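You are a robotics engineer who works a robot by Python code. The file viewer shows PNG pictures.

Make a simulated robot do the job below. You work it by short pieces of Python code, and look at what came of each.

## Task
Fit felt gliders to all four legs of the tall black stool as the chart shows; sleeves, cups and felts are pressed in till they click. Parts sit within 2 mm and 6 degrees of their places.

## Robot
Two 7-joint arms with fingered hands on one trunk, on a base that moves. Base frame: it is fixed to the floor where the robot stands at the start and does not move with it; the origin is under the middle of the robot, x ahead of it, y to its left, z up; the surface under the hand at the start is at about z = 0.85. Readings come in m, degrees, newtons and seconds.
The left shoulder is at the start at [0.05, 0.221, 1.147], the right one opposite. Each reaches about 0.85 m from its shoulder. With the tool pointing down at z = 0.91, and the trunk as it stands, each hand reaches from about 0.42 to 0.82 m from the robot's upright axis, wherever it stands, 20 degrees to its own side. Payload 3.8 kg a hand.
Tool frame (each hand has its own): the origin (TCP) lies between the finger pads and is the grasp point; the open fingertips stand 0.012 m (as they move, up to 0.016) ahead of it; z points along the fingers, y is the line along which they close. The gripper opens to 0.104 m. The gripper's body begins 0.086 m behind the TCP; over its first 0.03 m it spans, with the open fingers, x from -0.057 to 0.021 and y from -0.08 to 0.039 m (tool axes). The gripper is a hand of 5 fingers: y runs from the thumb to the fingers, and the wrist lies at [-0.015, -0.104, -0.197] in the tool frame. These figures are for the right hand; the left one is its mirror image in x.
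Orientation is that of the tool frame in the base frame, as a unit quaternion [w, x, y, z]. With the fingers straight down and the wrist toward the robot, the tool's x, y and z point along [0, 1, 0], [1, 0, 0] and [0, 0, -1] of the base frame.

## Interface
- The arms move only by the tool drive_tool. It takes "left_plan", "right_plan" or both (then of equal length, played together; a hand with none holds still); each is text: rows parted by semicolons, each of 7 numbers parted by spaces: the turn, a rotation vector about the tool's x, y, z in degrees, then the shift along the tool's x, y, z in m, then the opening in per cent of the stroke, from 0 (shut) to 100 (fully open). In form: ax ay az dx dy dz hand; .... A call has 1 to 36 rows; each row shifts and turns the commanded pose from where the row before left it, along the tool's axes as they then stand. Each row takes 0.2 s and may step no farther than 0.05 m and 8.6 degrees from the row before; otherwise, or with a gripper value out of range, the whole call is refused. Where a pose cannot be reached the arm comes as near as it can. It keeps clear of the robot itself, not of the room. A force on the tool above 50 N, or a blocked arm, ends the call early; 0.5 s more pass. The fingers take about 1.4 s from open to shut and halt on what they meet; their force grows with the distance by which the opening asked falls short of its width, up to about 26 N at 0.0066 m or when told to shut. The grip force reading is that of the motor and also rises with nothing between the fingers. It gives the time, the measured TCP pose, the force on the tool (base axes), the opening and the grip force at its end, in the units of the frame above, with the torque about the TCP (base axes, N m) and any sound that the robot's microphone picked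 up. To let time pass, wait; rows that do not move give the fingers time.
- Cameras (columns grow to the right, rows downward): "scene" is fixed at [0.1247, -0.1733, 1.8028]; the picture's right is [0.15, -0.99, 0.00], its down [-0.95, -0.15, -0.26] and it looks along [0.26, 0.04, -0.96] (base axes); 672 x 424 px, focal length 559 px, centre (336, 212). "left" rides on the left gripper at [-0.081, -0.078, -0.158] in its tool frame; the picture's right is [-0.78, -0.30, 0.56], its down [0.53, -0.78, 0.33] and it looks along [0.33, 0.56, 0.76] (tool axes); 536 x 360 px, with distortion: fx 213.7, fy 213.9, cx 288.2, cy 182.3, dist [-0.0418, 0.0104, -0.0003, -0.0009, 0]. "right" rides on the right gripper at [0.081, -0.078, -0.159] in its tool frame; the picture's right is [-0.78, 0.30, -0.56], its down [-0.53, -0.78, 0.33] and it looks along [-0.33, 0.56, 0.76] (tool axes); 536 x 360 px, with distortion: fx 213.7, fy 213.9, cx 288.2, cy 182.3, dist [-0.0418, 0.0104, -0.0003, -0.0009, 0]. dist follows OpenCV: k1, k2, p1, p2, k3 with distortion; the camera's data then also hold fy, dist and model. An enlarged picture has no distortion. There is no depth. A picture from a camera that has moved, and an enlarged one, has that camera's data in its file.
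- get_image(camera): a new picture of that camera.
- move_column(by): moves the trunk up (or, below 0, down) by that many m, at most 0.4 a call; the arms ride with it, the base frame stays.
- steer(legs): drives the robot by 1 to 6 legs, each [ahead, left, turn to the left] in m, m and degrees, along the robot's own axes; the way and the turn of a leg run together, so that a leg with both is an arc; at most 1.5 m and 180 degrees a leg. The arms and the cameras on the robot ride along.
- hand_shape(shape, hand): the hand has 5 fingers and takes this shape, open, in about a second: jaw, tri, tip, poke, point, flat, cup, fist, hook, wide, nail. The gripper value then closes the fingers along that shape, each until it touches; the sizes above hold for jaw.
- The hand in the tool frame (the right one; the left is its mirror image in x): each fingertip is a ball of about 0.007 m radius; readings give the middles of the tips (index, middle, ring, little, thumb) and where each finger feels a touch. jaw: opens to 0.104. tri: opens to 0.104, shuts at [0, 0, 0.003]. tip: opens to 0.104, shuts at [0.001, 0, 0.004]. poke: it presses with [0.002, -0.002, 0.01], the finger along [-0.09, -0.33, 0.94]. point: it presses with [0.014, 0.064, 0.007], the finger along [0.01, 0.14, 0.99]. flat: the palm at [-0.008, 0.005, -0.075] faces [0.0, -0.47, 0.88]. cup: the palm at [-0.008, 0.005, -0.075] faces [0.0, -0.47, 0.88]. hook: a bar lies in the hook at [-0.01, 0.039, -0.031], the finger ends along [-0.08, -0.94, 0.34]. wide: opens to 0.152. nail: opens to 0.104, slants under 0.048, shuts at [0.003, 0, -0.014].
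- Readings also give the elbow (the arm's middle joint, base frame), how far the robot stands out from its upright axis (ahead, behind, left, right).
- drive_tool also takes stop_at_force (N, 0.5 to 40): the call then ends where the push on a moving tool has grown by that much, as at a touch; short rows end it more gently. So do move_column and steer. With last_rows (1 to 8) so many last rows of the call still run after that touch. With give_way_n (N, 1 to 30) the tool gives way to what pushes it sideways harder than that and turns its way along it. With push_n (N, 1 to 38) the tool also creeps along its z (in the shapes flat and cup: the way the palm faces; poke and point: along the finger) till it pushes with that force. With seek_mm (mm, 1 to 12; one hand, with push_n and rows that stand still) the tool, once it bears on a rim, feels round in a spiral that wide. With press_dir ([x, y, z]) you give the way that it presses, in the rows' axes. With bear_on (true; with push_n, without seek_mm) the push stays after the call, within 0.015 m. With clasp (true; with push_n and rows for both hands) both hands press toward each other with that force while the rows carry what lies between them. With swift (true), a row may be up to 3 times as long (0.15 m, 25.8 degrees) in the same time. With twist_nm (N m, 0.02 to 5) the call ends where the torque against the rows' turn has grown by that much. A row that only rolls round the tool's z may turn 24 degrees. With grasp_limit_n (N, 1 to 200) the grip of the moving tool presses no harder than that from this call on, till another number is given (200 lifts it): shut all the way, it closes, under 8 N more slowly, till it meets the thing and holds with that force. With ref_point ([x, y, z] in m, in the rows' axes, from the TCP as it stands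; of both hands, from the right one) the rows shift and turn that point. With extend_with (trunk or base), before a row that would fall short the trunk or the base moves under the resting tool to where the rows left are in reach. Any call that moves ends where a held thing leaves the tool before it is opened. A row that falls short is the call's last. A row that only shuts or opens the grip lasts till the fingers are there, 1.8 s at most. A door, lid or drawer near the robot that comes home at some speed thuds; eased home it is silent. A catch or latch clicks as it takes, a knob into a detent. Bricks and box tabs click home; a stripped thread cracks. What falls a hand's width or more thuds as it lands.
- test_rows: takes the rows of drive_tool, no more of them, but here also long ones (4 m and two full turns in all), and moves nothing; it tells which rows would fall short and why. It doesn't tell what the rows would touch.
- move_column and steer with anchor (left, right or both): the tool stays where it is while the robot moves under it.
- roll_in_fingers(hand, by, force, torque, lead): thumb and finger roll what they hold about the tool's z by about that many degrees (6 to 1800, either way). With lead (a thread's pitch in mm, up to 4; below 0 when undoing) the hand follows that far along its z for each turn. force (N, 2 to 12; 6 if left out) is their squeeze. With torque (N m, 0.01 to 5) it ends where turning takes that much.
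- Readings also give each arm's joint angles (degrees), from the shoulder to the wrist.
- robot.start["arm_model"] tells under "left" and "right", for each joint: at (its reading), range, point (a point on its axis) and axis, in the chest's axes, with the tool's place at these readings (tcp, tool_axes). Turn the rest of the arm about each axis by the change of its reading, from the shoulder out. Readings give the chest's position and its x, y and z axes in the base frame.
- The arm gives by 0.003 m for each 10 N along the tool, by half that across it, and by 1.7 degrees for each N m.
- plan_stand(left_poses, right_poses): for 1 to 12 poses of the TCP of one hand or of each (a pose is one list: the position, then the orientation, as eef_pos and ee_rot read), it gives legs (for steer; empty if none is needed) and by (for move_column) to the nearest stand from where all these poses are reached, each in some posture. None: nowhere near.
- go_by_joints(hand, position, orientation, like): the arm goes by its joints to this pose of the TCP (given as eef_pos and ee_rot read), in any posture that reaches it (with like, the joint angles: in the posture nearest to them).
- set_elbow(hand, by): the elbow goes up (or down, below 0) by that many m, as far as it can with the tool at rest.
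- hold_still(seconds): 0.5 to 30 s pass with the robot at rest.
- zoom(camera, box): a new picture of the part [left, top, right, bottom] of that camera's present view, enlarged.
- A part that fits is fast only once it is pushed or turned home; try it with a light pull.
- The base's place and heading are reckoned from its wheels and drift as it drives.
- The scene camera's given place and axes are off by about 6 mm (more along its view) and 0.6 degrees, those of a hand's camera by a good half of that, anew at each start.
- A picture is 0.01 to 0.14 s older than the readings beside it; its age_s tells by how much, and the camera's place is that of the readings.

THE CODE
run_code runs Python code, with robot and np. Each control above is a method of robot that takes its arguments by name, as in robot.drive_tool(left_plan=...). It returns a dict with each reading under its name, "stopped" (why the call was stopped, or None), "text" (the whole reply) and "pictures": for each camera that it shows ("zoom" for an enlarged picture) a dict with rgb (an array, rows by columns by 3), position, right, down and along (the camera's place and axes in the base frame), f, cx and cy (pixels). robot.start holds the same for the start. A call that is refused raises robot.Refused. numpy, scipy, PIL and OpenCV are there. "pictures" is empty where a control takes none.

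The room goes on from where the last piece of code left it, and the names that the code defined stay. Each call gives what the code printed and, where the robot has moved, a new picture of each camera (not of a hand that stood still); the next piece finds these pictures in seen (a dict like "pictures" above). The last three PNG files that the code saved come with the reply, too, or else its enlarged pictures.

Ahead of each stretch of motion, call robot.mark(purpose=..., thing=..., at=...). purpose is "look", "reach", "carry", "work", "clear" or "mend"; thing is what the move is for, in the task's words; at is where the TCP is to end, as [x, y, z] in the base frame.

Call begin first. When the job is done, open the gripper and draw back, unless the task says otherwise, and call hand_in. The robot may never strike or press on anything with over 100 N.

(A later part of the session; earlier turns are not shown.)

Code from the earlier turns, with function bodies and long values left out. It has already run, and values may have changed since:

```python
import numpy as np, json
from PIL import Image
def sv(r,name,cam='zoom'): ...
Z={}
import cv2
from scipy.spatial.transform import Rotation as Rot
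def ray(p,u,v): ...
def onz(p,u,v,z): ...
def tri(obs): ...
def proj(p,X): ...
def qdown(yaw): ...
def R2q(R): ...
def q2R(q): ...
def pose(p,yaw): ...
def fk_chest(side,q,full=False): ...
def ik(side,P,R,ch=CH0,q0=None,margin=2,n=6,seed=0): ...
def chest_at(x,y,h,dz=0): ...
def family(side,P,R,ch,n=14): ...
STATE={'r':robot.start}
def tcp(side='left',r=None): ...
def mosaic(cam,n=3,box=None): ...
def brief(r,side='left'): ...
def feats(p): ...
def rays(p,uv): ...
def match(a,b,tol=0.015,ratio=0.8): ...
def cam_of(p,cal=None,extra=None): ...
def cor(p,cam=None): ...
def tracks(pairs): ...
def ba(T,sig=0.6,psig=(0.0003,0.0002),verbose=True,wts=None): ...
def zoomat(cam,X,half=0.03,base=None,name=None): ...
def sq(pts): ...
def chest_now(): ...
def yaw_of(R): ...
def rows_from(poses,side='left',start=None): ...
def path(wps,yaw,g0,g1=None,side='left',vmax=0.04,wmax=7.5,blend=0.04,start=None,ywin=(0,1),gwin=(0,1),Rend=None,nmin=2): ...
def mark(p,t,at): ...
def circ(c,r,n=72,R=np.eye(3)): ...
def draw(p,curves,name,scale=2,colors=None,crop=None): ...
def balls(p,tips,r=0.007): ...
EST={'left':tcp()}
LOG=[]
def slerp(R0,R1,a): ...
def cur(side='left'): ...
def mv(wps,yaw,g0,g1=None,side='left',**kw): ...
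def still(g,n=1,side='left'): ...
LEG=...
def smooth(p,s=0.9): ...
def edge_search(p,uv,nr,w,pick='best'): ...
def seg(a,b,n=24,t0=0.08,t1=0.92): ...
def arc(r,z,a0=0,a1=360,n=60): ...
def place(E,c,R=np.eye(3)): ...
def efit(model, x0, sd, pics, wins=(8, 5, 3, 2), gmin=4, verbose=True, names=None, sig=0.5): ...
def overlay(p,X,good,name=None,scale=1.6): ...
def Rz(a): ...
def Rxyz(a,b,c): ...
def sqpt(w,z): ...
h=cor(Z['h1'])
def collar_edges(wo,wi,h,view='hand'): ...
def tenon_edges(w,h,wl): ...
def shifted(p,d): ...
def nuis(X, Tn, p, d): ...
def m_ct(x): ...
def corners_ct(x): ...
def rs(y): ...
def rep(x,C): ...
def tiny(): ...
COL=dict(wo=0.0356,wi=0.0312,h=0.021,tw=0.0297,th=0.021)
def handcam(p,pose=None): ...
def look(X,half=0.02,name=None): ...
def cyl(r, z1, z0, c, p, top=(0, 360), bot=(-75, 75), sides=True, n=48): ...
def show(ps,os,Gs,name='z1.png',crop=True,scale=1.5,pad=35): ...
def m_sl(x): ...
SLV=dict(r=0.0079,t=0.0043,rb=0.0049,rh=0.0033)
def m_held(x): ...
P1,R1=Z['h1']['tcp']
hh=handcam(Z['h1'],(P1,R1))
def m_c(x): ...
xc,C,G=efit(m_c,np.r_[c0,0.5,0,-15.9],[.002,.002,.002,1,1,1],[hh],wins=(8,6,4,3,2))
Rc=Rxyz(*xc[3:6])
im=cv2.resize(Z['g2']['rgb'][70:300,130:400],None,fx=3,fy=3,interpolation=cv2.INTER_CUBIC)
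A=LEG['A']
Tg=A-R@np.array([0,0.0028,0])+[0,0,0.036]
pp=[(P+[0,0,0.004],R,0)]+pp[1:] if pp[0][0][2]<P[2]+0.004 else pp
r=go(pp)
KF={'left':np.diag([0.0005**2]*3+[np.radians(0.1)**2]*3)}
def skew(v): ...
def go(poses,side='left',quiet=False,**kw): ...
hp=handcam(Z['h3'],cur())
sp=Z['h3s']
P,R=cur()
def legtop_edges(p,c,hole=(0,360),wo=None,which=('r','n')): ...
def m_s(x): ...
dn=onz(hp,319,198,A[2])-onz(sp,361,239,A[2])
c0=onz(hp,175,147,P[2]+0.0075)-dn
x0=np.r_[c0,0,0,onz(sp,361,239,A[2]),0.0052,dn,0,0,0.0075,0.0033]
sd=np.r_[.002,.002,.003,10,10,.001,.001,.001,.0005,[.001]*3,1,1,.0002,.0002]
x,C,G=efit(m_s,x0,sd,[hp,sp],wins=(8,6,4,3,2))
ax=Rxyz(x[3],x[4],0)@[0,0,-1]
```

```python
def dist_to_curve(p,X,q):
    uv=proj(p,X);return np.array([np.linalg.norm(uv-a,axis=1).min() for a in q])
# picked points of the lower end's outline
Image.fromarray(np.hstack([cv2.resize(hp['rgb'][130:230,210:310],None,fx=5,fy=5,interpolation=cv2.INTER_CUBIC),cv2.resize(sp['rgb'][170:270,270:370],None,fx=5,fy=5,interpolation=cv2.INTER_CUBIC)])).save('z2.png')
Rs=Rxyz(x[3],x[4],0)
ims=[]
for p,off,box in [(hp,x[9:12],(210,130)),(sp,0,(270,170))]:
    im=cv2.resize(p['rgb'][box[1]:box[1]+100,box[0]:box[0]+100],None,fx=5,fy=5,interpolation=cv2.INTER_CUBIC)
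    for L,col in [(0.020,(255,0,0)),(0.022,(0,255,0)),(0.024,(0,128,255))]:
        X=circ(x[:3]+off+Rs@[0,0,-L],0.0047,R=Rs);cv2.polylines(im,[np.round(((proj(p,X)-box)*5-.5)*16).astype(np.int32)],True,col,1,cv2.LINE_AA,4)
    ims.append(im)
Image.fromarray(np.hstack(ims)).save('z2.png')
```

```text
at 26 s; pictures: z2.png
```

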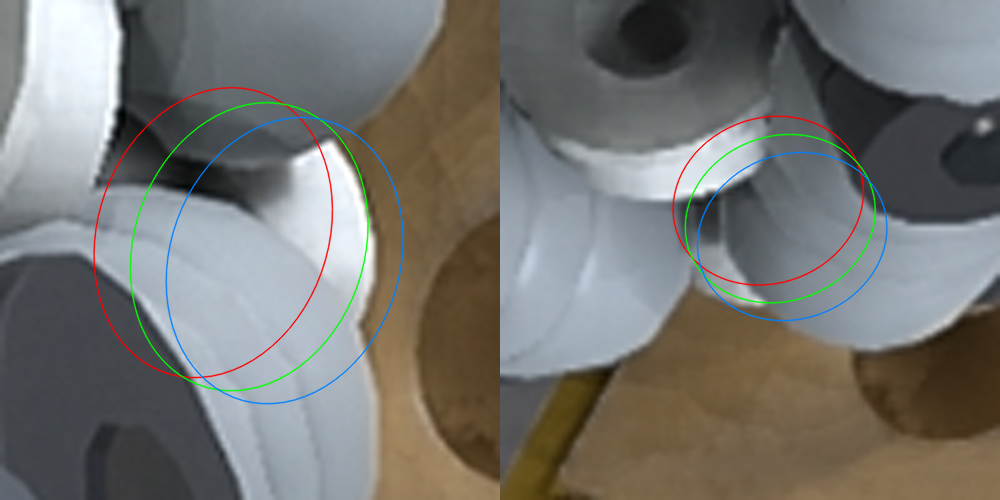

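```python
P,R=cur();hole=x[5:8]+x[9:12]
top_t=R.T@(x[:3]+x[9:12]-P);tip_t=np.array([-0.0006,0.001,0.0135]);ax_t=(tip_t-top_t)/np.linalg.norm(tip_t-top_t)
def upright(R,ax_t):
    a=R@ax_t;v=np.cross(a,[0,0,-1]);return Rot.from_rotvec(v/np.linalg.norm(v)*np.arcsin(np.linalg.norm(v))).as_matrix()@R
Rn=upright(R,ax_t);T0=hole-Rn@tip_t
tips=np.array(STATE['r']['left_fingertips'])[[0,1,4]];print('tips lowest rel. to sleeve tip',((tips-tip_t)@Rn.T)[:,2]-0.007,'T0',T0)
mark('carry','white sleeve',T0-[0,0,0.003])
pp=[(T0+[0,0,0.014],slerp(R,Rn,0.6),0),(T0+[0,0,0.008],Rn,0)]+[(T0+[0,0,z],Rn,0) for z in (0.005,0.003,0.001,-0.001,-0.003,-0.005,-0.007)]
r=go(pp,stop_at_force=3);print('depth',(T0[2]-cur()[0][2])*1e3,r['left_fingertips'])
Z['h4']=look(A+[0,0,0.008],half=0.02,name='z1.png')
Z['h4s']=cor(zoomat('scene',A+[0,0,0.008],half=0.02,name='z2.png'))
```

```text
tips lowest rel. to sleeve tip [0.0026 0.0043 0.0038] T0 [0.3996 0.1654 1.0091]
t=28.5 stop: stopped in row 8 (left hand): the force on the tool changed by as much as was asked; the commanded pose now li | pos [0.3999, 0.1658, 1.0085] F [-1.1, -0.4, 0.4] w 0.002 ff 13.8 q [57.3, 76.8, -68.0, 131.4, 65.8, -45.8, 12.6] elb [0.1013, 0.4991, 1.2313]
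   {'left_touch': [[-0.0042, 0.0057, -0.0008], [0.005, 0.0059, -0.0005], None, None, [0.0, 0.0, -0.0012]]}
   resid mm [0.3 0.4 6.4] deg [-0.    0.13 -0.09]
depth 0.6435042066956775 [[-0.008, 0.0038, 0.0033], [0.0105, 0.0034, 0.0027], [0.025, -0.0039, -0.0653], [0.0365, -0.0049, -0.0706], [-0.0003, -0.005, 0.0018]]
at 28 s; pictures: scene, left, z1.png, z2.png
```

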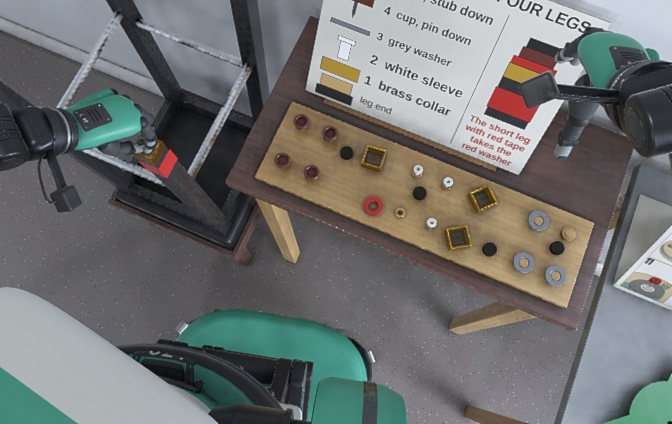

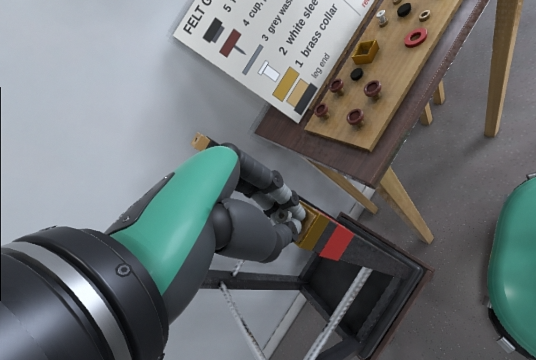

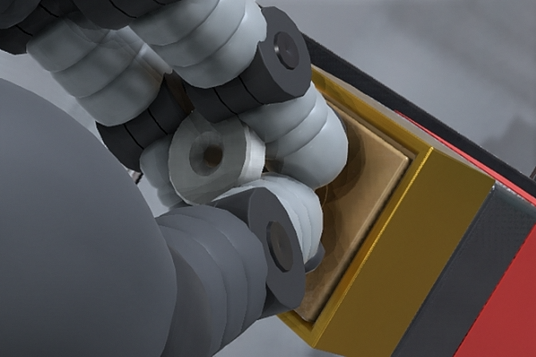

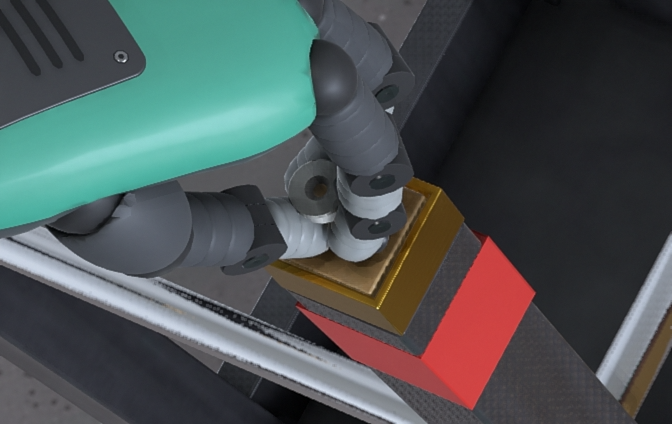

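```python
hp=Z['h4'];sp=Z['h4s'];P,R=cur()
print(tri([(hp,207,155),(sp,313,187)]))
def m_s2(x):
    Rs=Rxyz(x[3],x[4],0);c=x[:3];out=[]
    for i,p in enumerate([hp,sp]):
        E=cyl(0.0075,0,0,c,p,top=(0,360),bot=None,sides=False)+cyl(0.0033,0,0,c,p,bot=None,sides=False,n=24)+cyl(0.0079,0,-SLV['t'],c,p,top=None,bot=(-40,20),sides=False)
        E+=[arc(x[8],-x[9],n=20)]
        X,Tn=place(E,c,Rs)
        out.append((X+(x[5:8] if i==0 else 0),Tn))
    return out
dn=np.array([-0.0011,0.0018,0.0001]);c0=onz(hp,207,155,P[2]+0.009)-dn
x0=np.r_[c0,0,-5,dn,0.0016,0.003];sd=np.r_[.002,.002,.003,10,10,[.0005]*3,.0002,.001]
x2,C,G=efit(m_s2,x0,sd,[hp,sp],wins=(8,6,4,3,2),gmin=2.5);rep(x2,C);show([hp,sp],m_s2(x2),G,scale=4,pad=120)
ax=Rxyz(x2[3],x2[4],0)@[0,0,-1];top=x2[:3]+x2[5:8];print('top in tool',R.T@(top-P),'axis in tool',R.T@ax,'axis',ax,'tip',top+ax*0.022,'hole',hole)
```

```text
(array([0.4034, 0.1642, 1.0174]), [5.8358229396662316e-05, 5.835822939666261e-05])
  fit: n=200 good=139 rms=0.46
[ 0.4027  0.1624  1.0192 -3.5692 -1.4696 -0.001   0.0017  0.0002  0.0018  0.0017]
[0.0003 0.0003 0.0007 1.0278 0.7303 0.0004 0.0003 0.0004 0.0001 0.0001]
top in tool [ 0.0008  0.0033 -0.0106] axis in tool [-0.0714 -0.0159  0.9973] axis [ 0.0256 -0.0622 -0.9977] tip [0.4023 0.1628 0.9974] hole [0.4011 0.164  0.9957]
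at 28 s; pictures: z1.png
```

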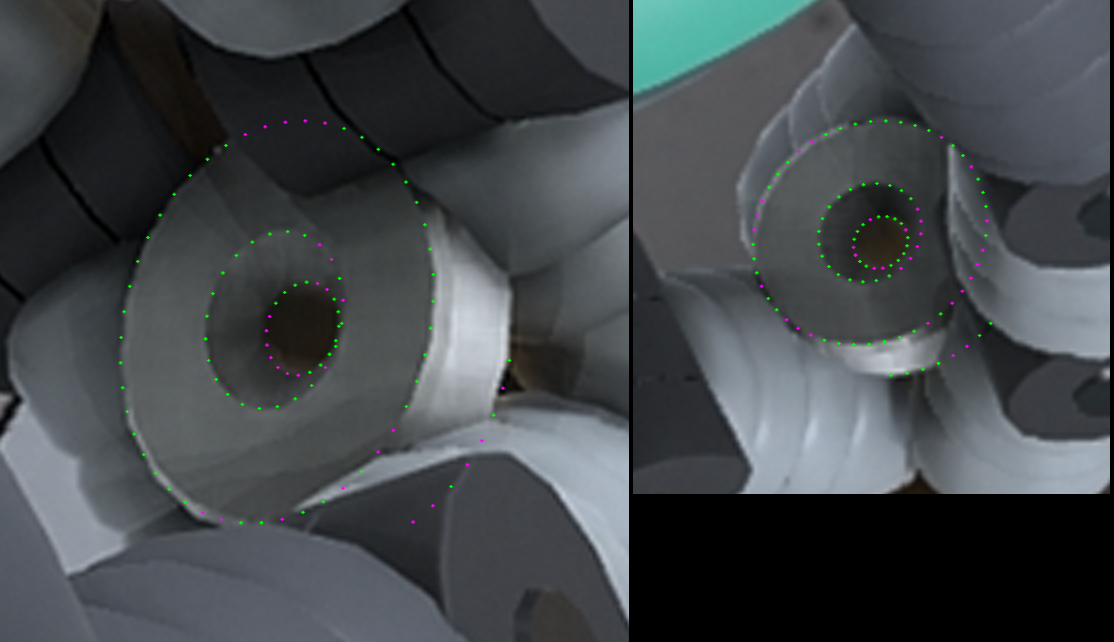

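```python
P,R=cur();T=P+[-0.0012,0.0008,0]
mark('carry','white sleeve',T)
r=go([(T,R,0),(T,R,7),(T,R,7),(T,R,7)]);print(r['left_fingertips'])
Z['h5']=look(A+[0,0,0.008],half=0.02,name='z1.png')
Z['h5s']=cor(zoomat('scene',A+[0,0,0.008],half=0.02,name='z2.png'))
```

```text
t=29.9 stop: - | pos [0.3995, 0.1668, 1.0102] F [-0.92, -0.14, 0.77] w 0.0056 ff 0.1 q [57.2, 77.1, -68.0, 131.4, 65.9, -45.6, 12.4] elb [0.105, 0.4993, 1.2305]
   {'left_touch': [[-0.0035, 0.0077, 0.0022], [0.0048, 0.0076, 0.0011], None, None, None]}
   resid mm [0.9 0.4 1.7] deg [-0.    0.11 -0.07]
[[-0.0089, 0.0075, 0.0024], [0.01, 0.0063, 0.003], [0.025, -0.0039, -0.0653], [0.0365, -0.0049, -0.0706], [0.0011, -0.0062, 0.0021]]
at 30 s; pictures: scene, left, z1.png, z2.png
```

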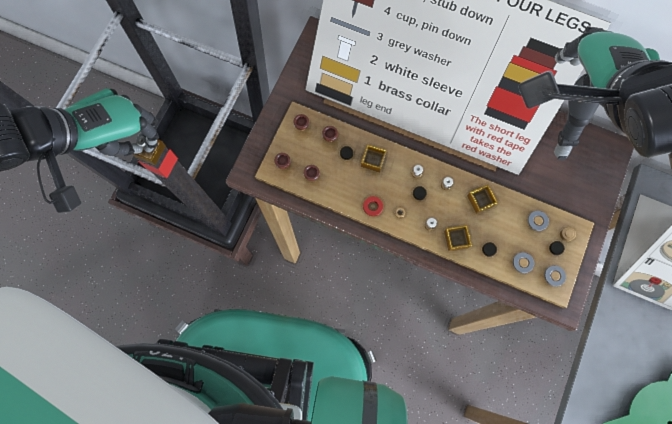

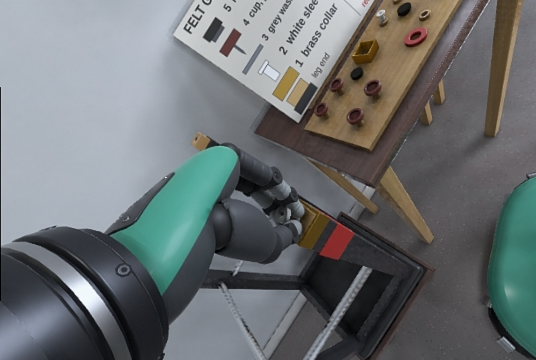

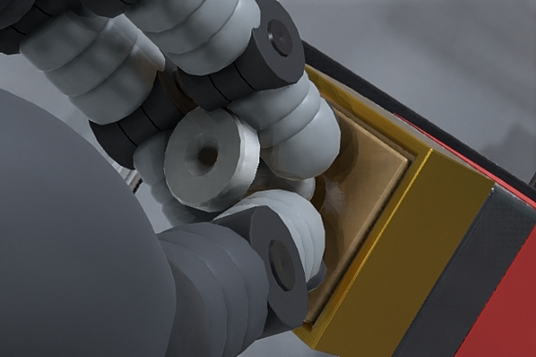

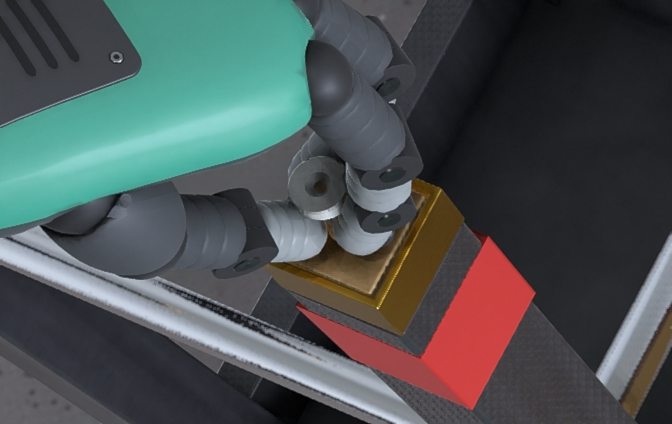

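```python
hp=Z['h5'];sp=Z['h5s'];P,R=cur()
# reference: collar outline as it now lies, from the free scene picture
sa=cor(Z['Aaft'])
def coll_ref(wo=COL['wo']):
    T=sqpt(wo,0);B=sqpt(wo,-0.021);return T,B
def m_ref(x):
    T,B=coll_ref();E=[seg(T['fl'],T['fr']),seg(T['nl'],T['fl']),seg(T['fr'],B['fr'],10),seg(B['fr'],B['nr']),seg(B['nr'],B['nl']),seg(T['nl'],B['nl'],10)]
    a=place(E,np.r_[x[:2],x[2]],Rz(x[3]));b=place([arc(0.0051,0,n=36)],np.r_[x[4:6],x[2]]);return [(np.r_[a[0],b[0]],np.r_[a[1],b[1]])]
xr,C,G=efit(m_ref,np.r_[0.4022,0.1622,0.9956,-14.7,0.4022,0.1622],[.001,.001,1e-6,2,.001,.001],[sa],wins=(6,4,3,2));rep(xr,C)
def m_s3(x):
    Rs=Rxyz(x[3],x[4],0);c=x[:3];out=[];T,B=coll_ref()
    for i,p in enumerate([hp,sp]):
        E=cyl(0.0075,0,0,c,p,top=(0,360),bot=None,sides=False)+cyl(0.0033,0,0,c,p,bot=None,sides=False,n=24)+cyl(0.0079,0,-SLV['t'],c,p,top=None,bot=(-60,40),sides=False)+[arc(0.0018,-0.0017,n=20)]
        if i==0: E+=cyl(0.0047,0,-x[8],c,p,top=None,bot=(0,50),sides=False,n=60)
        a=place(E,c,Rs)
        b=place([seg(T['fr'],B['fr'],10),seg(B['fr'],B['nr']),seg(B['nr'],B['nl'],t1=0.4),seg(T['fl'],T['fr'],10,0.6 if i==0 else 0.85,0.95),seg(T['fr'],T['nr'])],xr[:3],Rz(xr[3]))
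        X,Tn=np.r_[a[0],b[0]],np.r_[a[1],b[1]]
        out.append((X+(x[5:8] if i==0 else 0),Tn))
    return out
dn=np.array([-0.0011,0.0018,0.0001]);c0=onz(sp,317,183,1.018)
print(onz(hp,203,155,1.018)-c0)
x0=np.r_[c0,0,0,dn,0.022];sd=np.r_[.002,.002,.003,10,10,[.001]*3,.0004]
x2,C,G=efit(m_s3,x0,sd,[hp,sp],wins=(8,6,4,3,2),gmin=2.5);rep(x2,C);show([hp,sp],m_s3(x2),G,scale=2.2,pad=20)
ax=Rxyz(x2[3],x2[4],0)@[0,0,-1];top=x2[:3];print('top in tool',R.T@(top+x2[5:8]-P),'axis',ax,'tip',top+ax*0.022,'hole',xr[4:6],'hole-tip in tool',R.T@(np.r_[xr[4:6],0.9956]-top-ax*0.022))
```

```text
fit: n=152 good=145 rms=0.43
[  0.4027   0.1623   0.9956 -13.6902   0.4022   0.1622]
[0.0001 0.0001 0.     0.3025 0.0001 0.0001]
[-0.0006  0.0008  0.    ]
  fit: n=402 good=287 rms=0.50
[ 0.4041  0.1631  1.018  -1.9982  0.6657 -0.0019  0.001   0.0021  0.0223]
[0.0001 0.0001 0.0002 0.767  0.5194 0.0002 0.0001 0.0004 0.0003]
top in tool [ 0.0011  0.0049 -0.0104] axis [-0.0116 -0.0349 -0.9993] tip [0.4039 0.1623 0.996 ] hole [0.4022 0.1622] hole-tip in tool [-0.0012 -0.0011  0.0003]
at 30 s; pictures: z1.png
```

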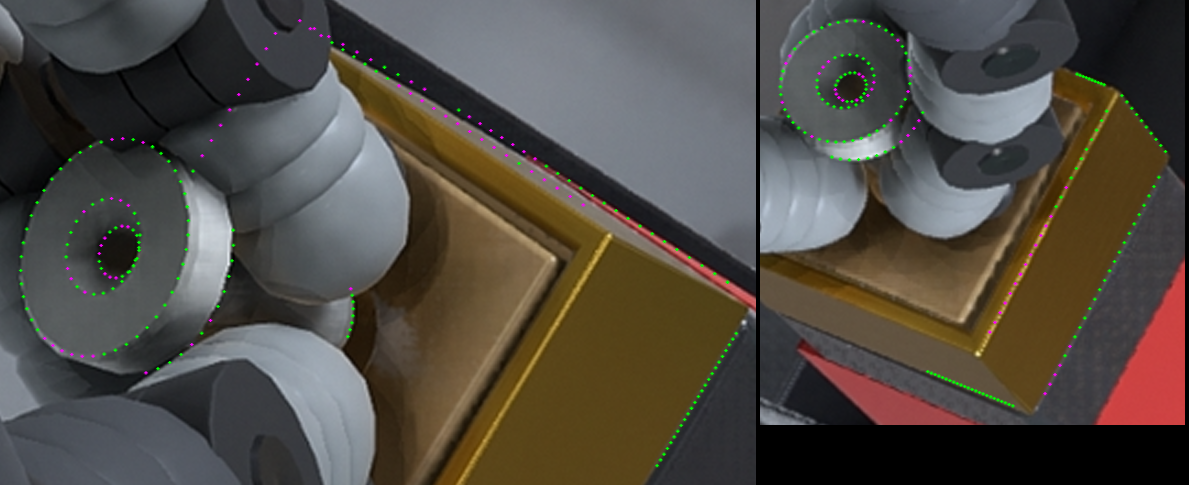

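```python
P,R=cur();T=P+[-0.0025,0,-0.001]
mark('carry','white sleeve',T)
r=go([(P+(T-P)*a,R,7) for a in (0.3,0.6,0.85,1,1)]);print(r['left_fingertips'])
Z['h6']=look(A+[0,0,0.008],half=0.02,name='z1.png')
Z['h6s']=cor(zoomat('scene',A+[0,0,0.008],half=0.02,name='z2.png'))
```

```text
t=31.1 stop: - | pos [0.3972, 0.1665, 1.0092] F [0.3, -0.4, -0.1] w 0.0047 ff 0.0 q [57.1, 77.5, -68.0, 132.0, 65.6, -45.5, 12.8] elb [0.1021, 0.5024, 1.2295]
   {'left_touch': [[-0.0043, 0.0069, 0.0023], [0.0059, 0.0081, 0.0018], None, None, [-0.0026, -0.006, 0.0049]]}
   resid mm [ 0.8 -0.1  0.8] deg [-0.01  0.09 -0.06]
[[-0.0082, 0.0081, 0.0025], [0.01, 0.0063, 0.003], [0.025, -0.0039, -0.0653], [0.0365, -0.0049, -0.0706], [0.0011, -0.0062, 0.0021]]
at 31 s; pictures: scene, z1.png, z2.png
```

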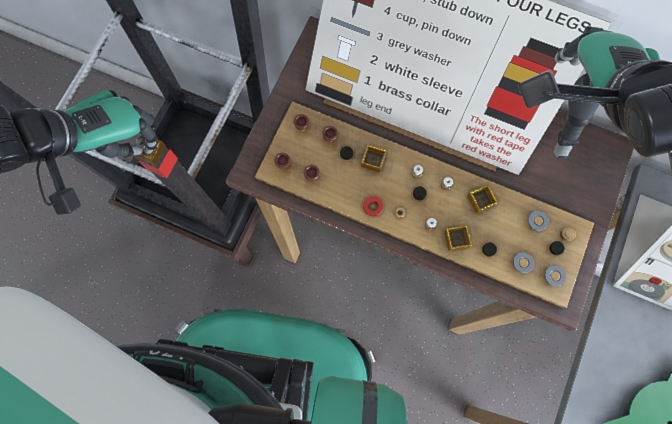

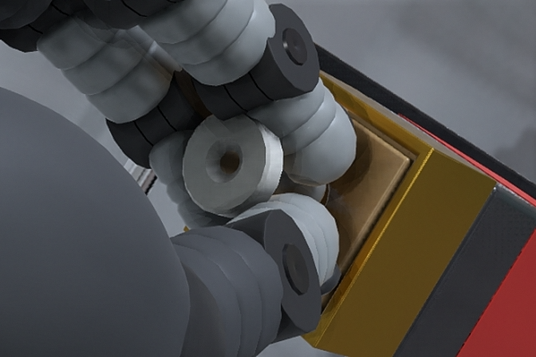

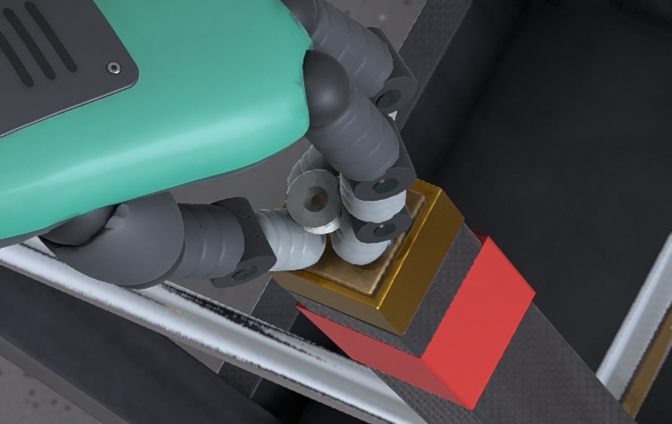

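```python
hp=Z['h6'];sp=Z['h6s'];P,R=cur()
c0=onz(sp,313,198,1.017);dn=x2[5:8].copy()
print(onz(hp,226,165,1.017+dn[2])-c0)
x0=np.r_[c0,0,0,dn,0.022];sd=np.r_[.002,.002,.003,10,10,[.001]*3,.0004]
x3,C,G=efit(m_s3,x0,sd,[hp,sp],wins=(8,6,4,3,2),gmin=2.5);rep(x3,C);show([hp,sp],m_s3(x3),G,scale=2.2,pad=20)
ax=Rxyz(x3[3],x3[4],0)@[0,0,-1];top=x3[:3];print('top in tool',R.T@(top+x3[5:8]-P),'axis',ax,'tip',top+ax*0.022,'hole',xr[4:6],'hole-tip in tool',R.T@(np.r_[xr[4:6],0.9956]-top-ax*0.022))
Image.fromarray(cv2.resize(hp['rgb'][130:250,250:370],None,fx=4,fy=4,interpolation=cv2.INTER_CUBIC)).save('z2.png')
```

```text
[-0.0029  0.0008  0.0021]
  fit: n=402 good=284 rms=0.50
[ 0.4006  0.1632  1.0169 -2.824  -6.0985 -0.0025  0.0009  0.0028  0.022 ]
[0.0001 0.0001 0.0002 0.9508 0.5382 0.0002 0.0001 0.0003 0.0003]
top in tool [-0.0003  0.0036 -0.0108] axis [ 0.1062 -0.0492 -0.9931] tip [0.4029 0.1621 0.995 ] hole [0.4022 0.1622] hole-tip in tool [-0.0004 -0.0006 -0.0006]
at 31 s; pictures: z1.png, z2.png
```

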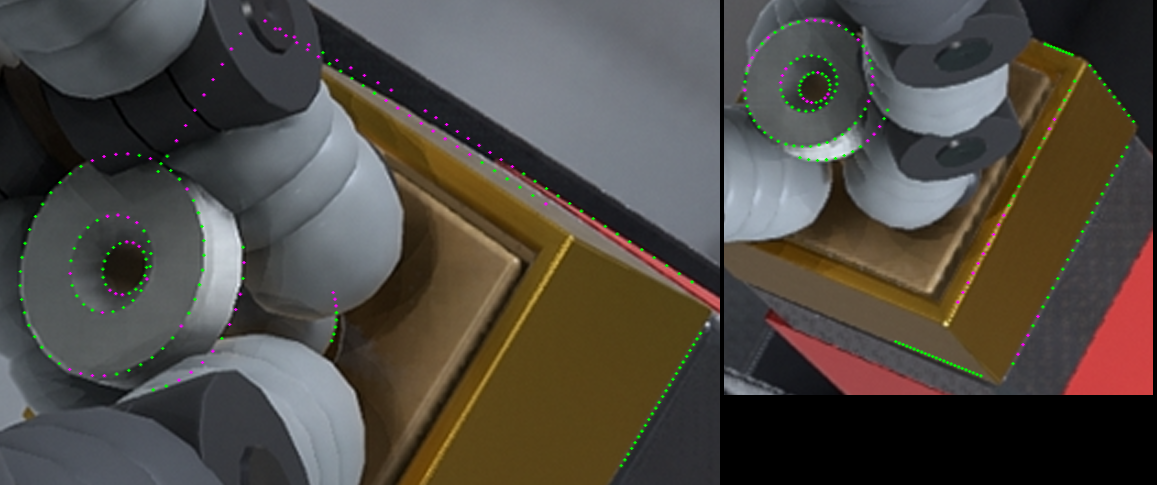

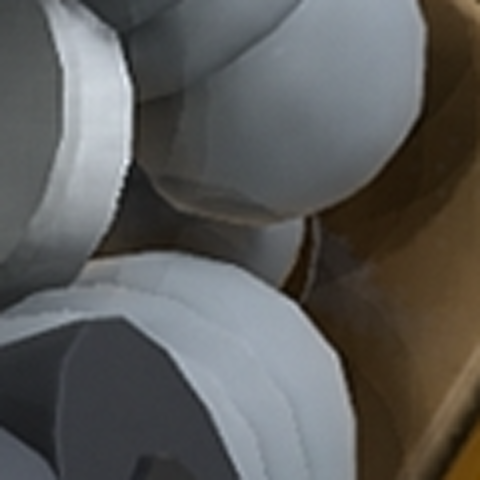

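```python
P,R=cur();T=P+[0.0013,-0.0003,0.0007]
mark('carry','white sleeve',T)
r=go([(P+(T-P)*0.6,R,7),(T,R,7),(T,R,10.5),(T,R,10.5)]);print(r['left_fingertips'])
Z['h7']=look(A+[0,0,0.008],half=0.02,name='z1.png')
Z['h7s']=cor(zoomat('scene',A+[0,0,0.008],half=0.02,name='z2.png'))
```

```text
t=32.1 stop: - | pos [0.3984, 0.1661, 1.0084] F [-0.24, 0.67, 0.62] w 0.0094 ff 0.1 q [57.1, 77.1, -68.0, 131.7, 65.6, -45.7, 12.8] elb [0.1016, 0.5039, 1.2307]
   {'left_touch': [[-0.0041, 0.0087, 0.002], [0.0054, 0.0085, 0.0013], None, None, [-0.0018, -0.0112, 0.0108]]}
   resid mm [ 0.5 -0.1 -1. ] deg [-0.    0.08 -0.05]
[[-0.0096, 0.0079, 0.0035], [0.0094, 0.0088, 0.0027], [0.025, -0.0039, -0.0653], [0.0365, -0.0049, -0.0706], [0.0004, -0.0076, 0.0008]]
at 33 s; pictures: scene, left, z1.png, z2.png
```

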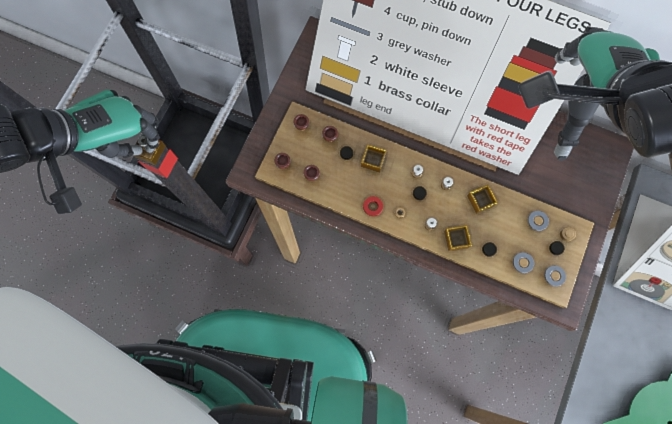

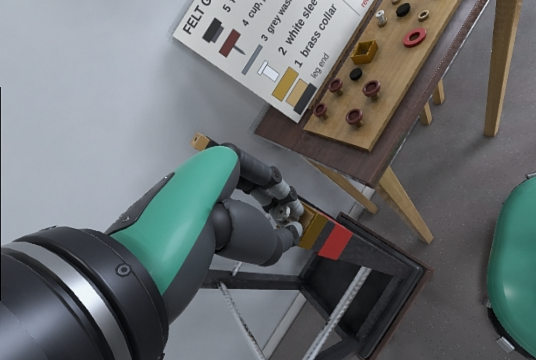

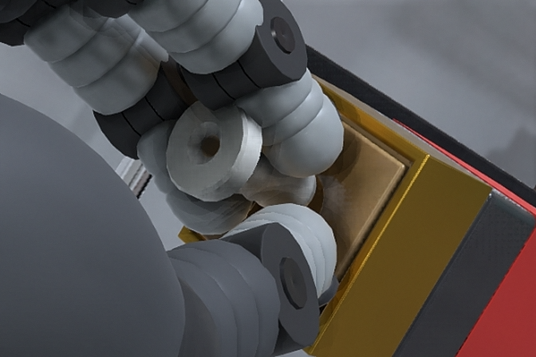

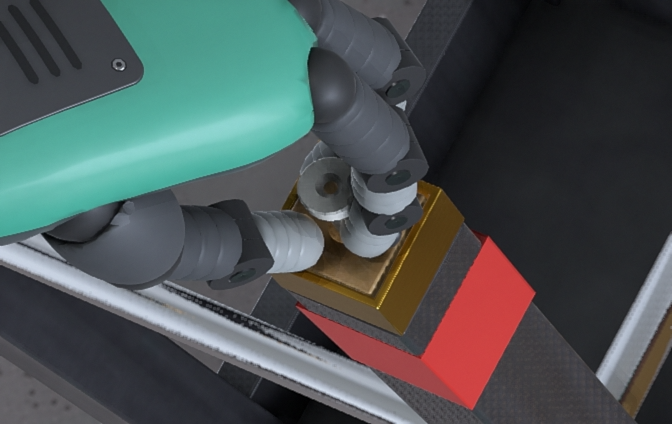

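```python
hp=Z['h7'];sp=Z['h7s'];P,R=cur()
c0=onz(sp,325,183,1.0175);dn=x3[5:8].copy()
print(onz(hp,205,146,1.0175+dn[2])-c0)
x0=np.r_[c0,0,3,dn,0.022];sd=np.r_[.002,.002,.003,10,10,[.001]*3,.0004]
x4,C,G=efit(m_s3,x0,sd,[hp,sp],wins=(8,6,4,3,2),gmin=2.5);rep(x4,C);show([hp,sp],m_s3(x4),G,scale=2.2,pad=20)
ax=Rxyz(x4[3],x4[4],0)@[0,0,-1];top=x4[:3];print('top in tool',R.T@(top+x4[5:8]-P),'tip in tool',R.T@(top+ax*0.022+x4[5:8]-P),'axis',ax,'tip',top+ax*0.022,'hole',xr[4:6],'hole-tip in tool',R.T@(np.r_[xr[4:6],0.9956]-top-ax*0.022))
Image.fromarray(cv2.resize(hp['rgb'][80:280,140:380],None,fx=3,fy=3,interpolation=cv2.INTER_CUBIC)).save('z2.png')
```

```text
[-0.0024  0.0007  0.0028]
  fit: n=402 good=264 rms=0.50
[ 0.4045  0.1606  1.0174  2.9742  2.3785 -0.0022  0.0013  0.0036  0.0221]
[0.0001 0.0001 0.0002 0.7873 0.5473 0.0002 0.0001 0.0004 0.0002]
top in tool [ 0.0005  0.007  -0.0114] tip in tool [-0.0004  0.0038  0.0103] axis [-0.0415  0.0519 -0.9978] tip [0.4036 0.1617 0.9955] hole [0.4022 0.1622] hole-tip in tool [-0.0006 -0.0013 -0.0002]
at 33 s; pictures: z1.png, z2.png
```

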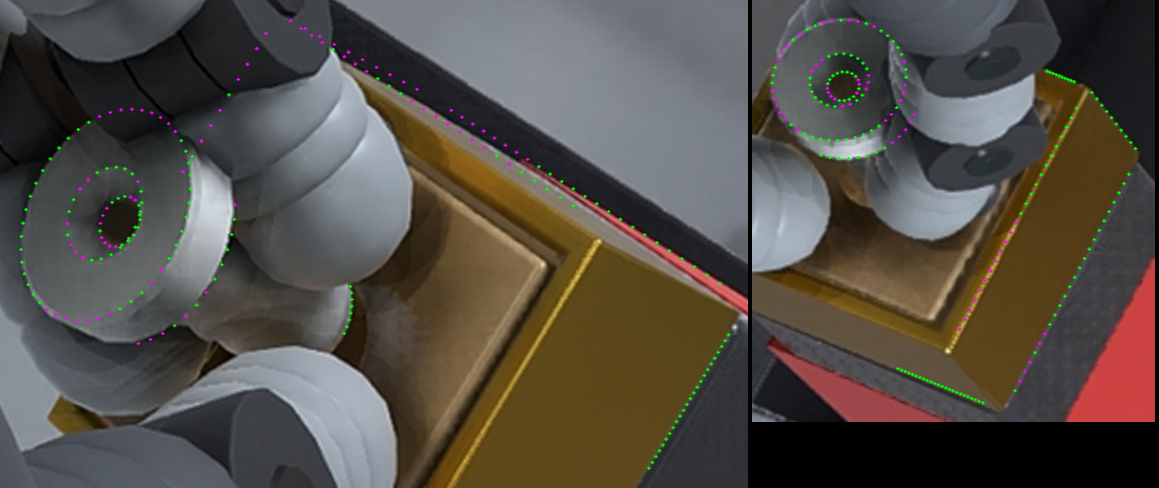

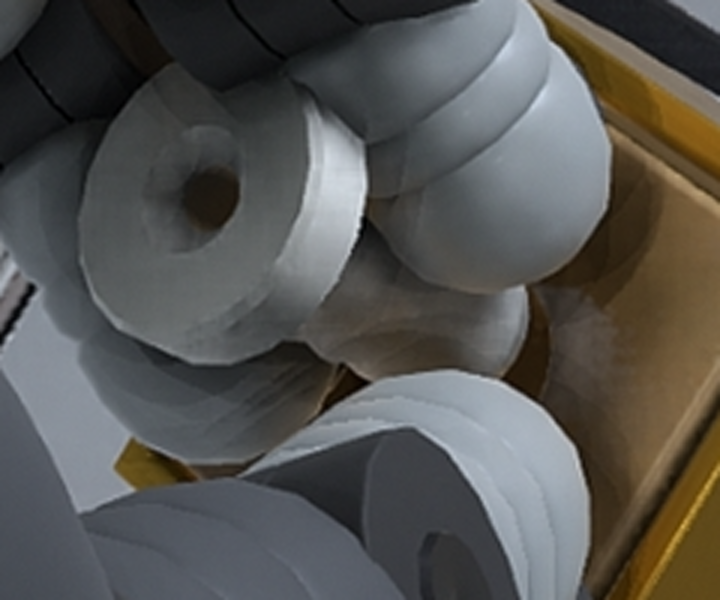

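```python
def meas_sleeve(name='z1.png',prev=None,guess=None,crop2=True):
    global hp,sp
    hp=look(A+[0,0,0.008],half=0.02);sp=cor(zoomat('scene',A+[0,0,0.008],half=0.02));P,R=cur()
    x0=prev.copy()
    if guess is not None: x0[:3]+=guess
    sd=np.r_[.002,.002,.003,10,10,[.001]*3,.0002];x0[8]=0.022
    x,C,G=efit(m_s3,x0,sd,[hp,sp],wins=(10,8,6,4,3,2),gmin=2.5);show([hp,sp],m_s3(x),G,scale=1.8,pad=20,name=name)
    ax=Rxyz(x[3],x[4],0)@[0,0,-1];top=x[:3]
    print('top',top,'dn',x[5:8],'top in tool',R.T@(top+x[5:8]-P),'tip in tool',R.T@(top+ax*0.022+x[5:8]-P),'axis',ax,'tip',top+ax*0.022,'hole-tip in tool',R.T@(np.r_[xr[4:6],0.9956]-top-ax*0.022))
    return x
P,R=cur();T=P+[-0.0015,0.0007,0]
mark('mend','white sleeve',T-[0,0,0.0015])
r=go([(T,R,10.5),(T-[0,0,0.0007],R,10.5),(T-[0,0,0.0015],R,10.5),(T-[0,0,0.0015],R,10.5),(T-[0,0,0.0015],R,10.5)]);print(r['left_fingertips'])
x5=meas_sleeve(prev=x4,guess=[-0.0015,0.0007,-0.001])
```

```text
t=34.2 stop: - | pos [0.3975, 0.1665, 1.0088] F [-0.62, 0.4, 2.71] w 0.0105 ff 0.0 q [57.0, 77.5, -68.0, 131.9, 65.6, -45.4, 12.7] elb [0.1027, 0.4992, 1.2279]
   {'left_touch': [[-0.0057, 0.0102, 0.0015], [0.0047, 0.0084, 0.0024], None, None, [-0.0009, -0.0097, 0.0113]]}
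   resid mm [ 1.  -0.4  1.2] deg [-0.    0.07 -0.04]
[[-0.0085, 0.0096, 0.0031], [0.0107, 0.0078, 0.0023], [0.025, -0.0039, -0.0653], [0.0365, -0.0049, -0.0706], [0.0005, -0.0074, 0.0013]]
  fit: n=402 good=290 rms=0.51
top [0.4006 0.1613 1.0181] dn [-0.0021  0.0009  0.0026] top in tool [-0.0015  0.0055 -0.0126] tip in tool [-0.0008  0.0043  0.0094] axis [ 0.0725  0.0391 -0.9966] tip [0.4022 0.1621 0.9962] hole-tip in tool [ 0.     -0.0001  0.0006]
at 35 s; pictures: scene, z1.png
```

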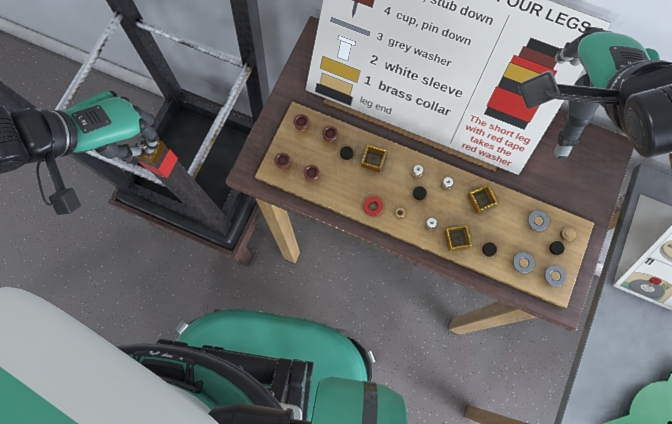

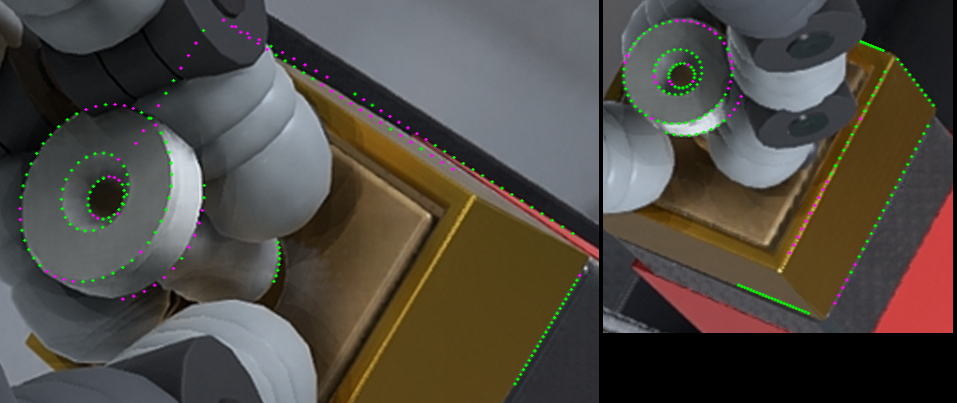

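```python
def crop(p,box,s,curves=(),cols=((255,0,0),(0,255,0),(0,128,255),(255,255,0))):
    im=cv2.resize(p['rgb'][box[1]:box[3],box[0]:box[2]],None,fx=s,fy=s,interpolation=cv2.INTER_CUBIC)
    im=(255*(im/255.)**0.7).astype(np.uint8)
    for X,col in zip(curves,cols):
        for q in (proj(p,X)-box[:2])*s-.5: cv2.circle(im,tuple(np.round(q*16).astype(int)),20,col,-1,cv2.LINE_AA,4)
    return im
Rs=Rxyz(x5[3],x5[4],0);H=np.r_[xr[4:6],0.9956]
cv_=lambda off:[circ(H+off,0.0051,36),circ(x5[:3]+off+Rs@[0,0,-0.022],0.0047,36,R=Rs)]
Image.fromarray(np.hstack([crop(hp,(235,135,355,245),4.5,cv_(x5[5:8])),crop(sp,(280,180,400,290),4.5,cv_(0))])).save('z1.png')
Image.fromarray(crop(Z['h3'],(275,150,365,245),4.5)).save('z2.png')
```

```text
at 35 s; pictures: z1.png, z2.png
```

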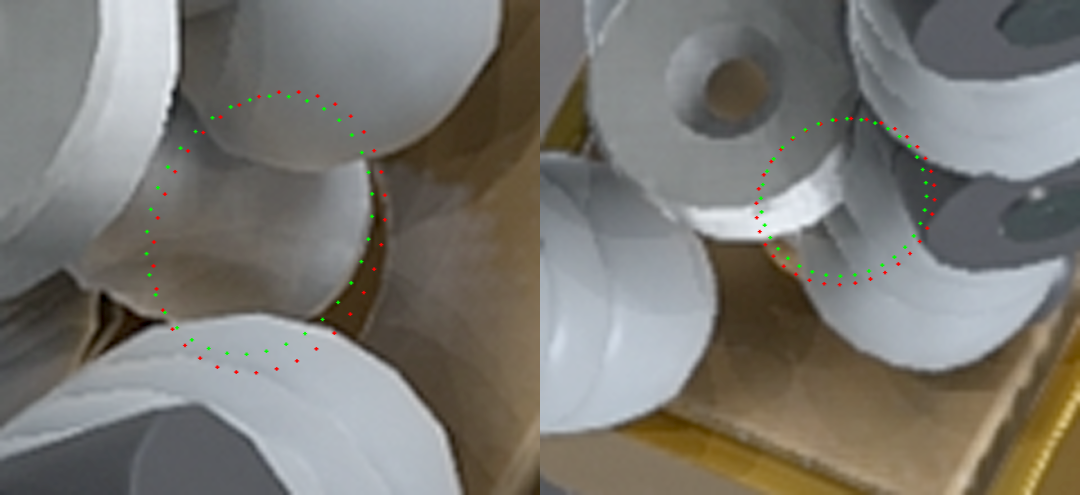

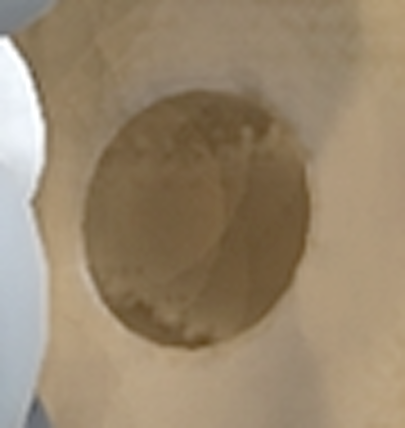

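```python
P,R=cur();T=P+R@np.array([-0.0001,-0.0009,0])+[0,0,0.0007]
mark('mend','white sleeve',T)
r=go([(T,R,10.5)]*15);print(r['left_fingertips'])
x6=meas_sleeve(prev=x5,guess=[-0.0007,0.0006,0])
Rs=Rxyz(x6[3],x6[4],0)
cv_=lambda off:[circ(H+off,0.0051,36),circ(x6[:3]+off+Rs@[0,0,-0.022],0.0047,36,R=Rs)]
Image.fromarray(np.hstack([crop(hp,(225,135,355,255),3.5,cv_(x6[5:8])),crop(sp,(270,170,400,290),3.5,cv_(0))])).save('z2.png')
```

```text
t=37.8 stop: - | pos [0.396, 0.1676, 1.0073] F [0.07, 0.62, 1.01] w 0.0104 ff 0.0 q [56.9, 77.7, -68.0, 132.1, 65.5, -45.3, 12.8] elb [0.0994, 0.4994, 1.2282]
   {'left_touch': [[-0.0037, 0.0095, 0.0018], [0.0052, 0.0095, 0.0022], None, None, [-0.0018, -0.0107, 0.0113]]}
   resid mm [-0.1  0.2 -1.2] deg [-0.    0.06 -0.03]
[[-0.0086, 0.0081, 0.003], [0.0099, 0.0085, 0.0036], [0.025, -0.0039, -0.0653], [0.0365, -0.0049, -0.0706], [0.0002, -0.01, 0.0018]]
  fit: n=402 good=289 rms=0.51
top [0.4004 0.1619 1.0173] dn [-0.0016  0.0013  0.0027] top in tool [-0.0005  0.0058 -0.0114] tip in tool [-0.0001  0.0047  0.0106] axis [ 0.0663  0.0248 -0.9975] tip [0.4018 0.1625 0.9953] hole-tip in tool [ 0.0001  0.0005 -0.0002]
at 38 s; pictures: scene, z1.png, z2.png
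```

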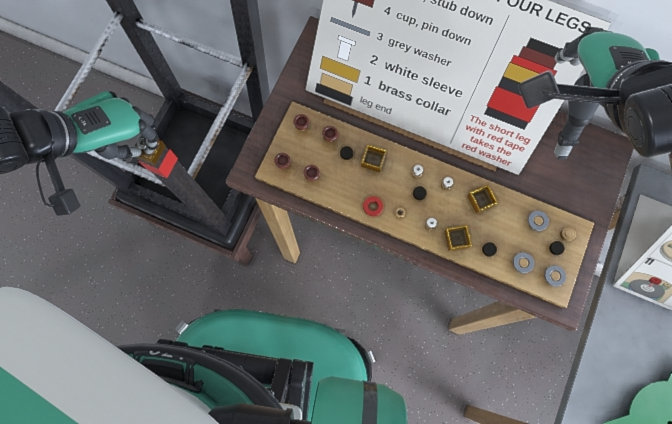

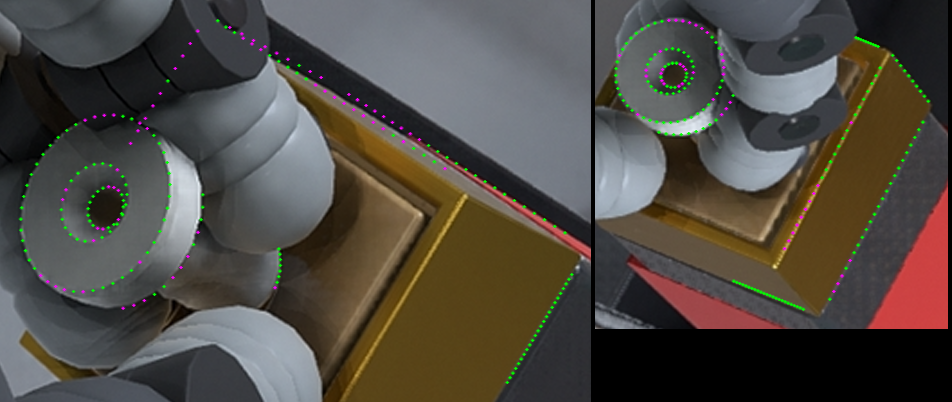

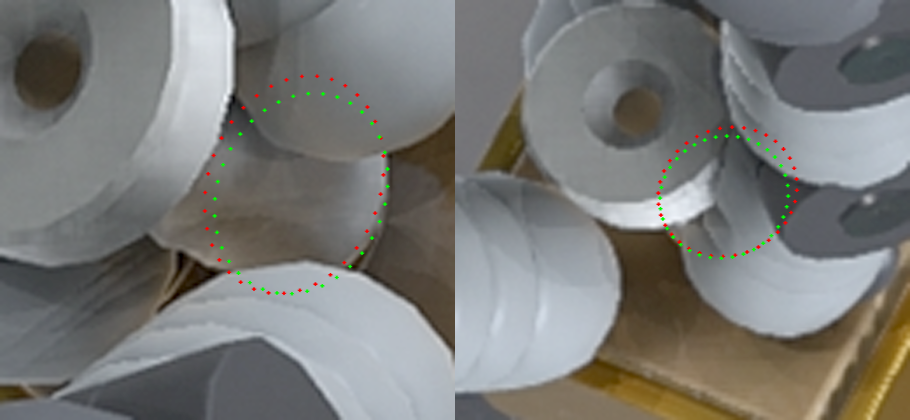

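```python
P,R=cur();T=P+np.array([0.0005,0.0003,0])
mark('mend','white sleeve',T)
r=go([(T,R,10.5)]*25);print(r['left_fingertips'])
x7=meas_sleeve(prev=x6,guess=[0.0005,0.0003,-0.001])
```

```text
t=42.9 stop: - | pos [0.397, 0.1678, 1.0073] F [-0.11, 0.13, 0.68] w 0.0105 ff 0.1 q [56.8, 77.9, -68.0, 132.1, 65.7, -45.2, 12.6] elb [0.0994, 0.4994, 1.2282]
   {'left_touch': [[-0.0036, 0.0093, 0.0018], [0.0051, 0.0087, 0.0023], None, None, None]}
   resid mm [ 0.5  0.1 -0.9] deg [-0.    0.05 -0.03]
[[-0.0079, 0.0081, 0.0037], [0.0094, 0.0081, 0.0017], [0.025, -0.0039, -0.0653], [0.0365, -0.0049, -0.0706], [0.0, -0.0079, 0.0014]]
  fit: n=402 good=291 rms=0.50
top [0.3999 0.1633 1.0172] dn [-0.0009  0.0009  0.0025] top in tool [-0.0003  0.005  -0.0113] tip in tool [-0.0004  0.0057  0.0107] axis [ 0.1047 -0.0451 -0.9935] tip [0.4022 0.1623 0.9953] hole-tip in tool [-0.      0.0001 -0.0002]
at 43 s; pictures: scene, z1.png
```

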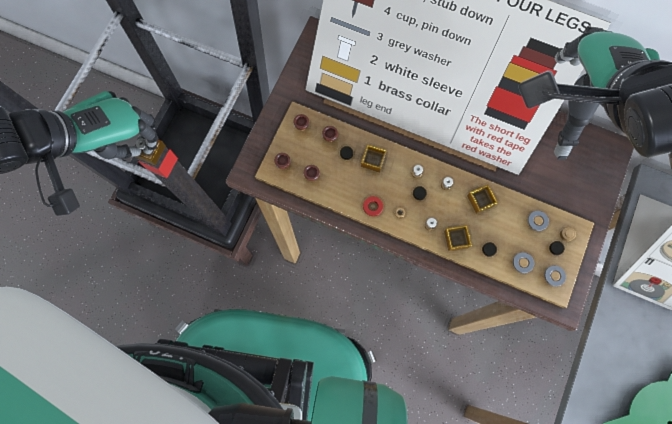

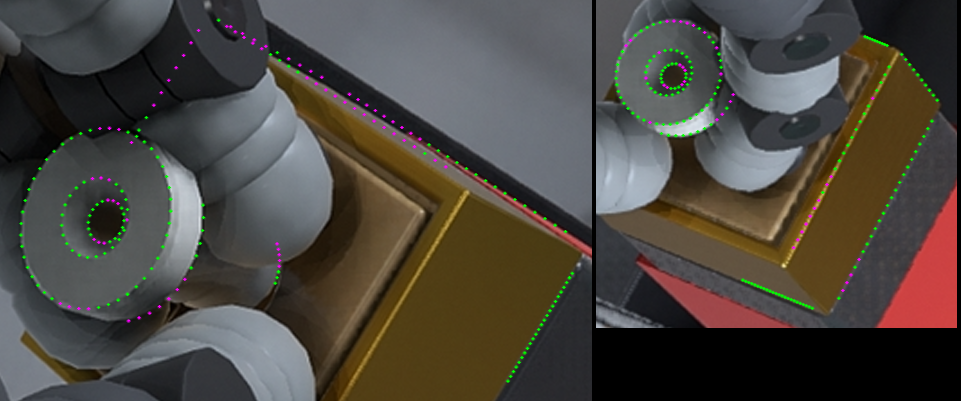

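```python
P,R=cur();yv=np.r_[R[:2,1],0];T=P+yv*0.0007+[0,0,-0.0025]
mark('mend','white sleeve',T)
r=go([(P+(T-P)*a,R,10.5) for a in (0.3,0.6,0.85,1,1,1)]);print(r['left_fingertips'])
x8=meas_sleeve(prev=x7,guess=[0.001,-0.001,-0.001])
```

```text
t=44.4 stop: - | pos [0.3971, 0.1675, 1.0072] F [-0.6, 0.77, 6.15] w 0.0092 ff 0.1 q [56.8, 77.7, -68.0, 132.0, 65.5, -45.2, 12.7] elb [0.0994, 0.4994, 1.2282]
   {'left_touch': [[-0.0041, 0.0103, 0.0007], [0.005, 0.0094, 0.0027], None, None, [-0.0022, -0.01, 0.0092]]}
   resid mm [-0.   0.3  1.7] deg [-0.    0.05 -0.03]
[[-0.0091, 0.0081, 0.003], [0.01, 0.0079, 0.0027], [0.025, -0.0039, -0.0653], [0.0365, -0.0049, -0.0706], [-0.0002, -0.0074, 0.001]]
  fit: n=402 good=292 rms=0.52
top [0.4001 0.1623 1.0169] dn [-0.0011  0.0008  0.001 ] top in tool [-0.0011  0.0052 -0.0117] tip in tool [-0.0005  0.0046  0.0103] axis [ 0.084   0.0185 -0.9963] tip [0.402  0.1627 0.995 ] hole-tip in tool [-0.0001  0.0005 -0.0006]
at 45 s; pictures: scene, z1.png
```

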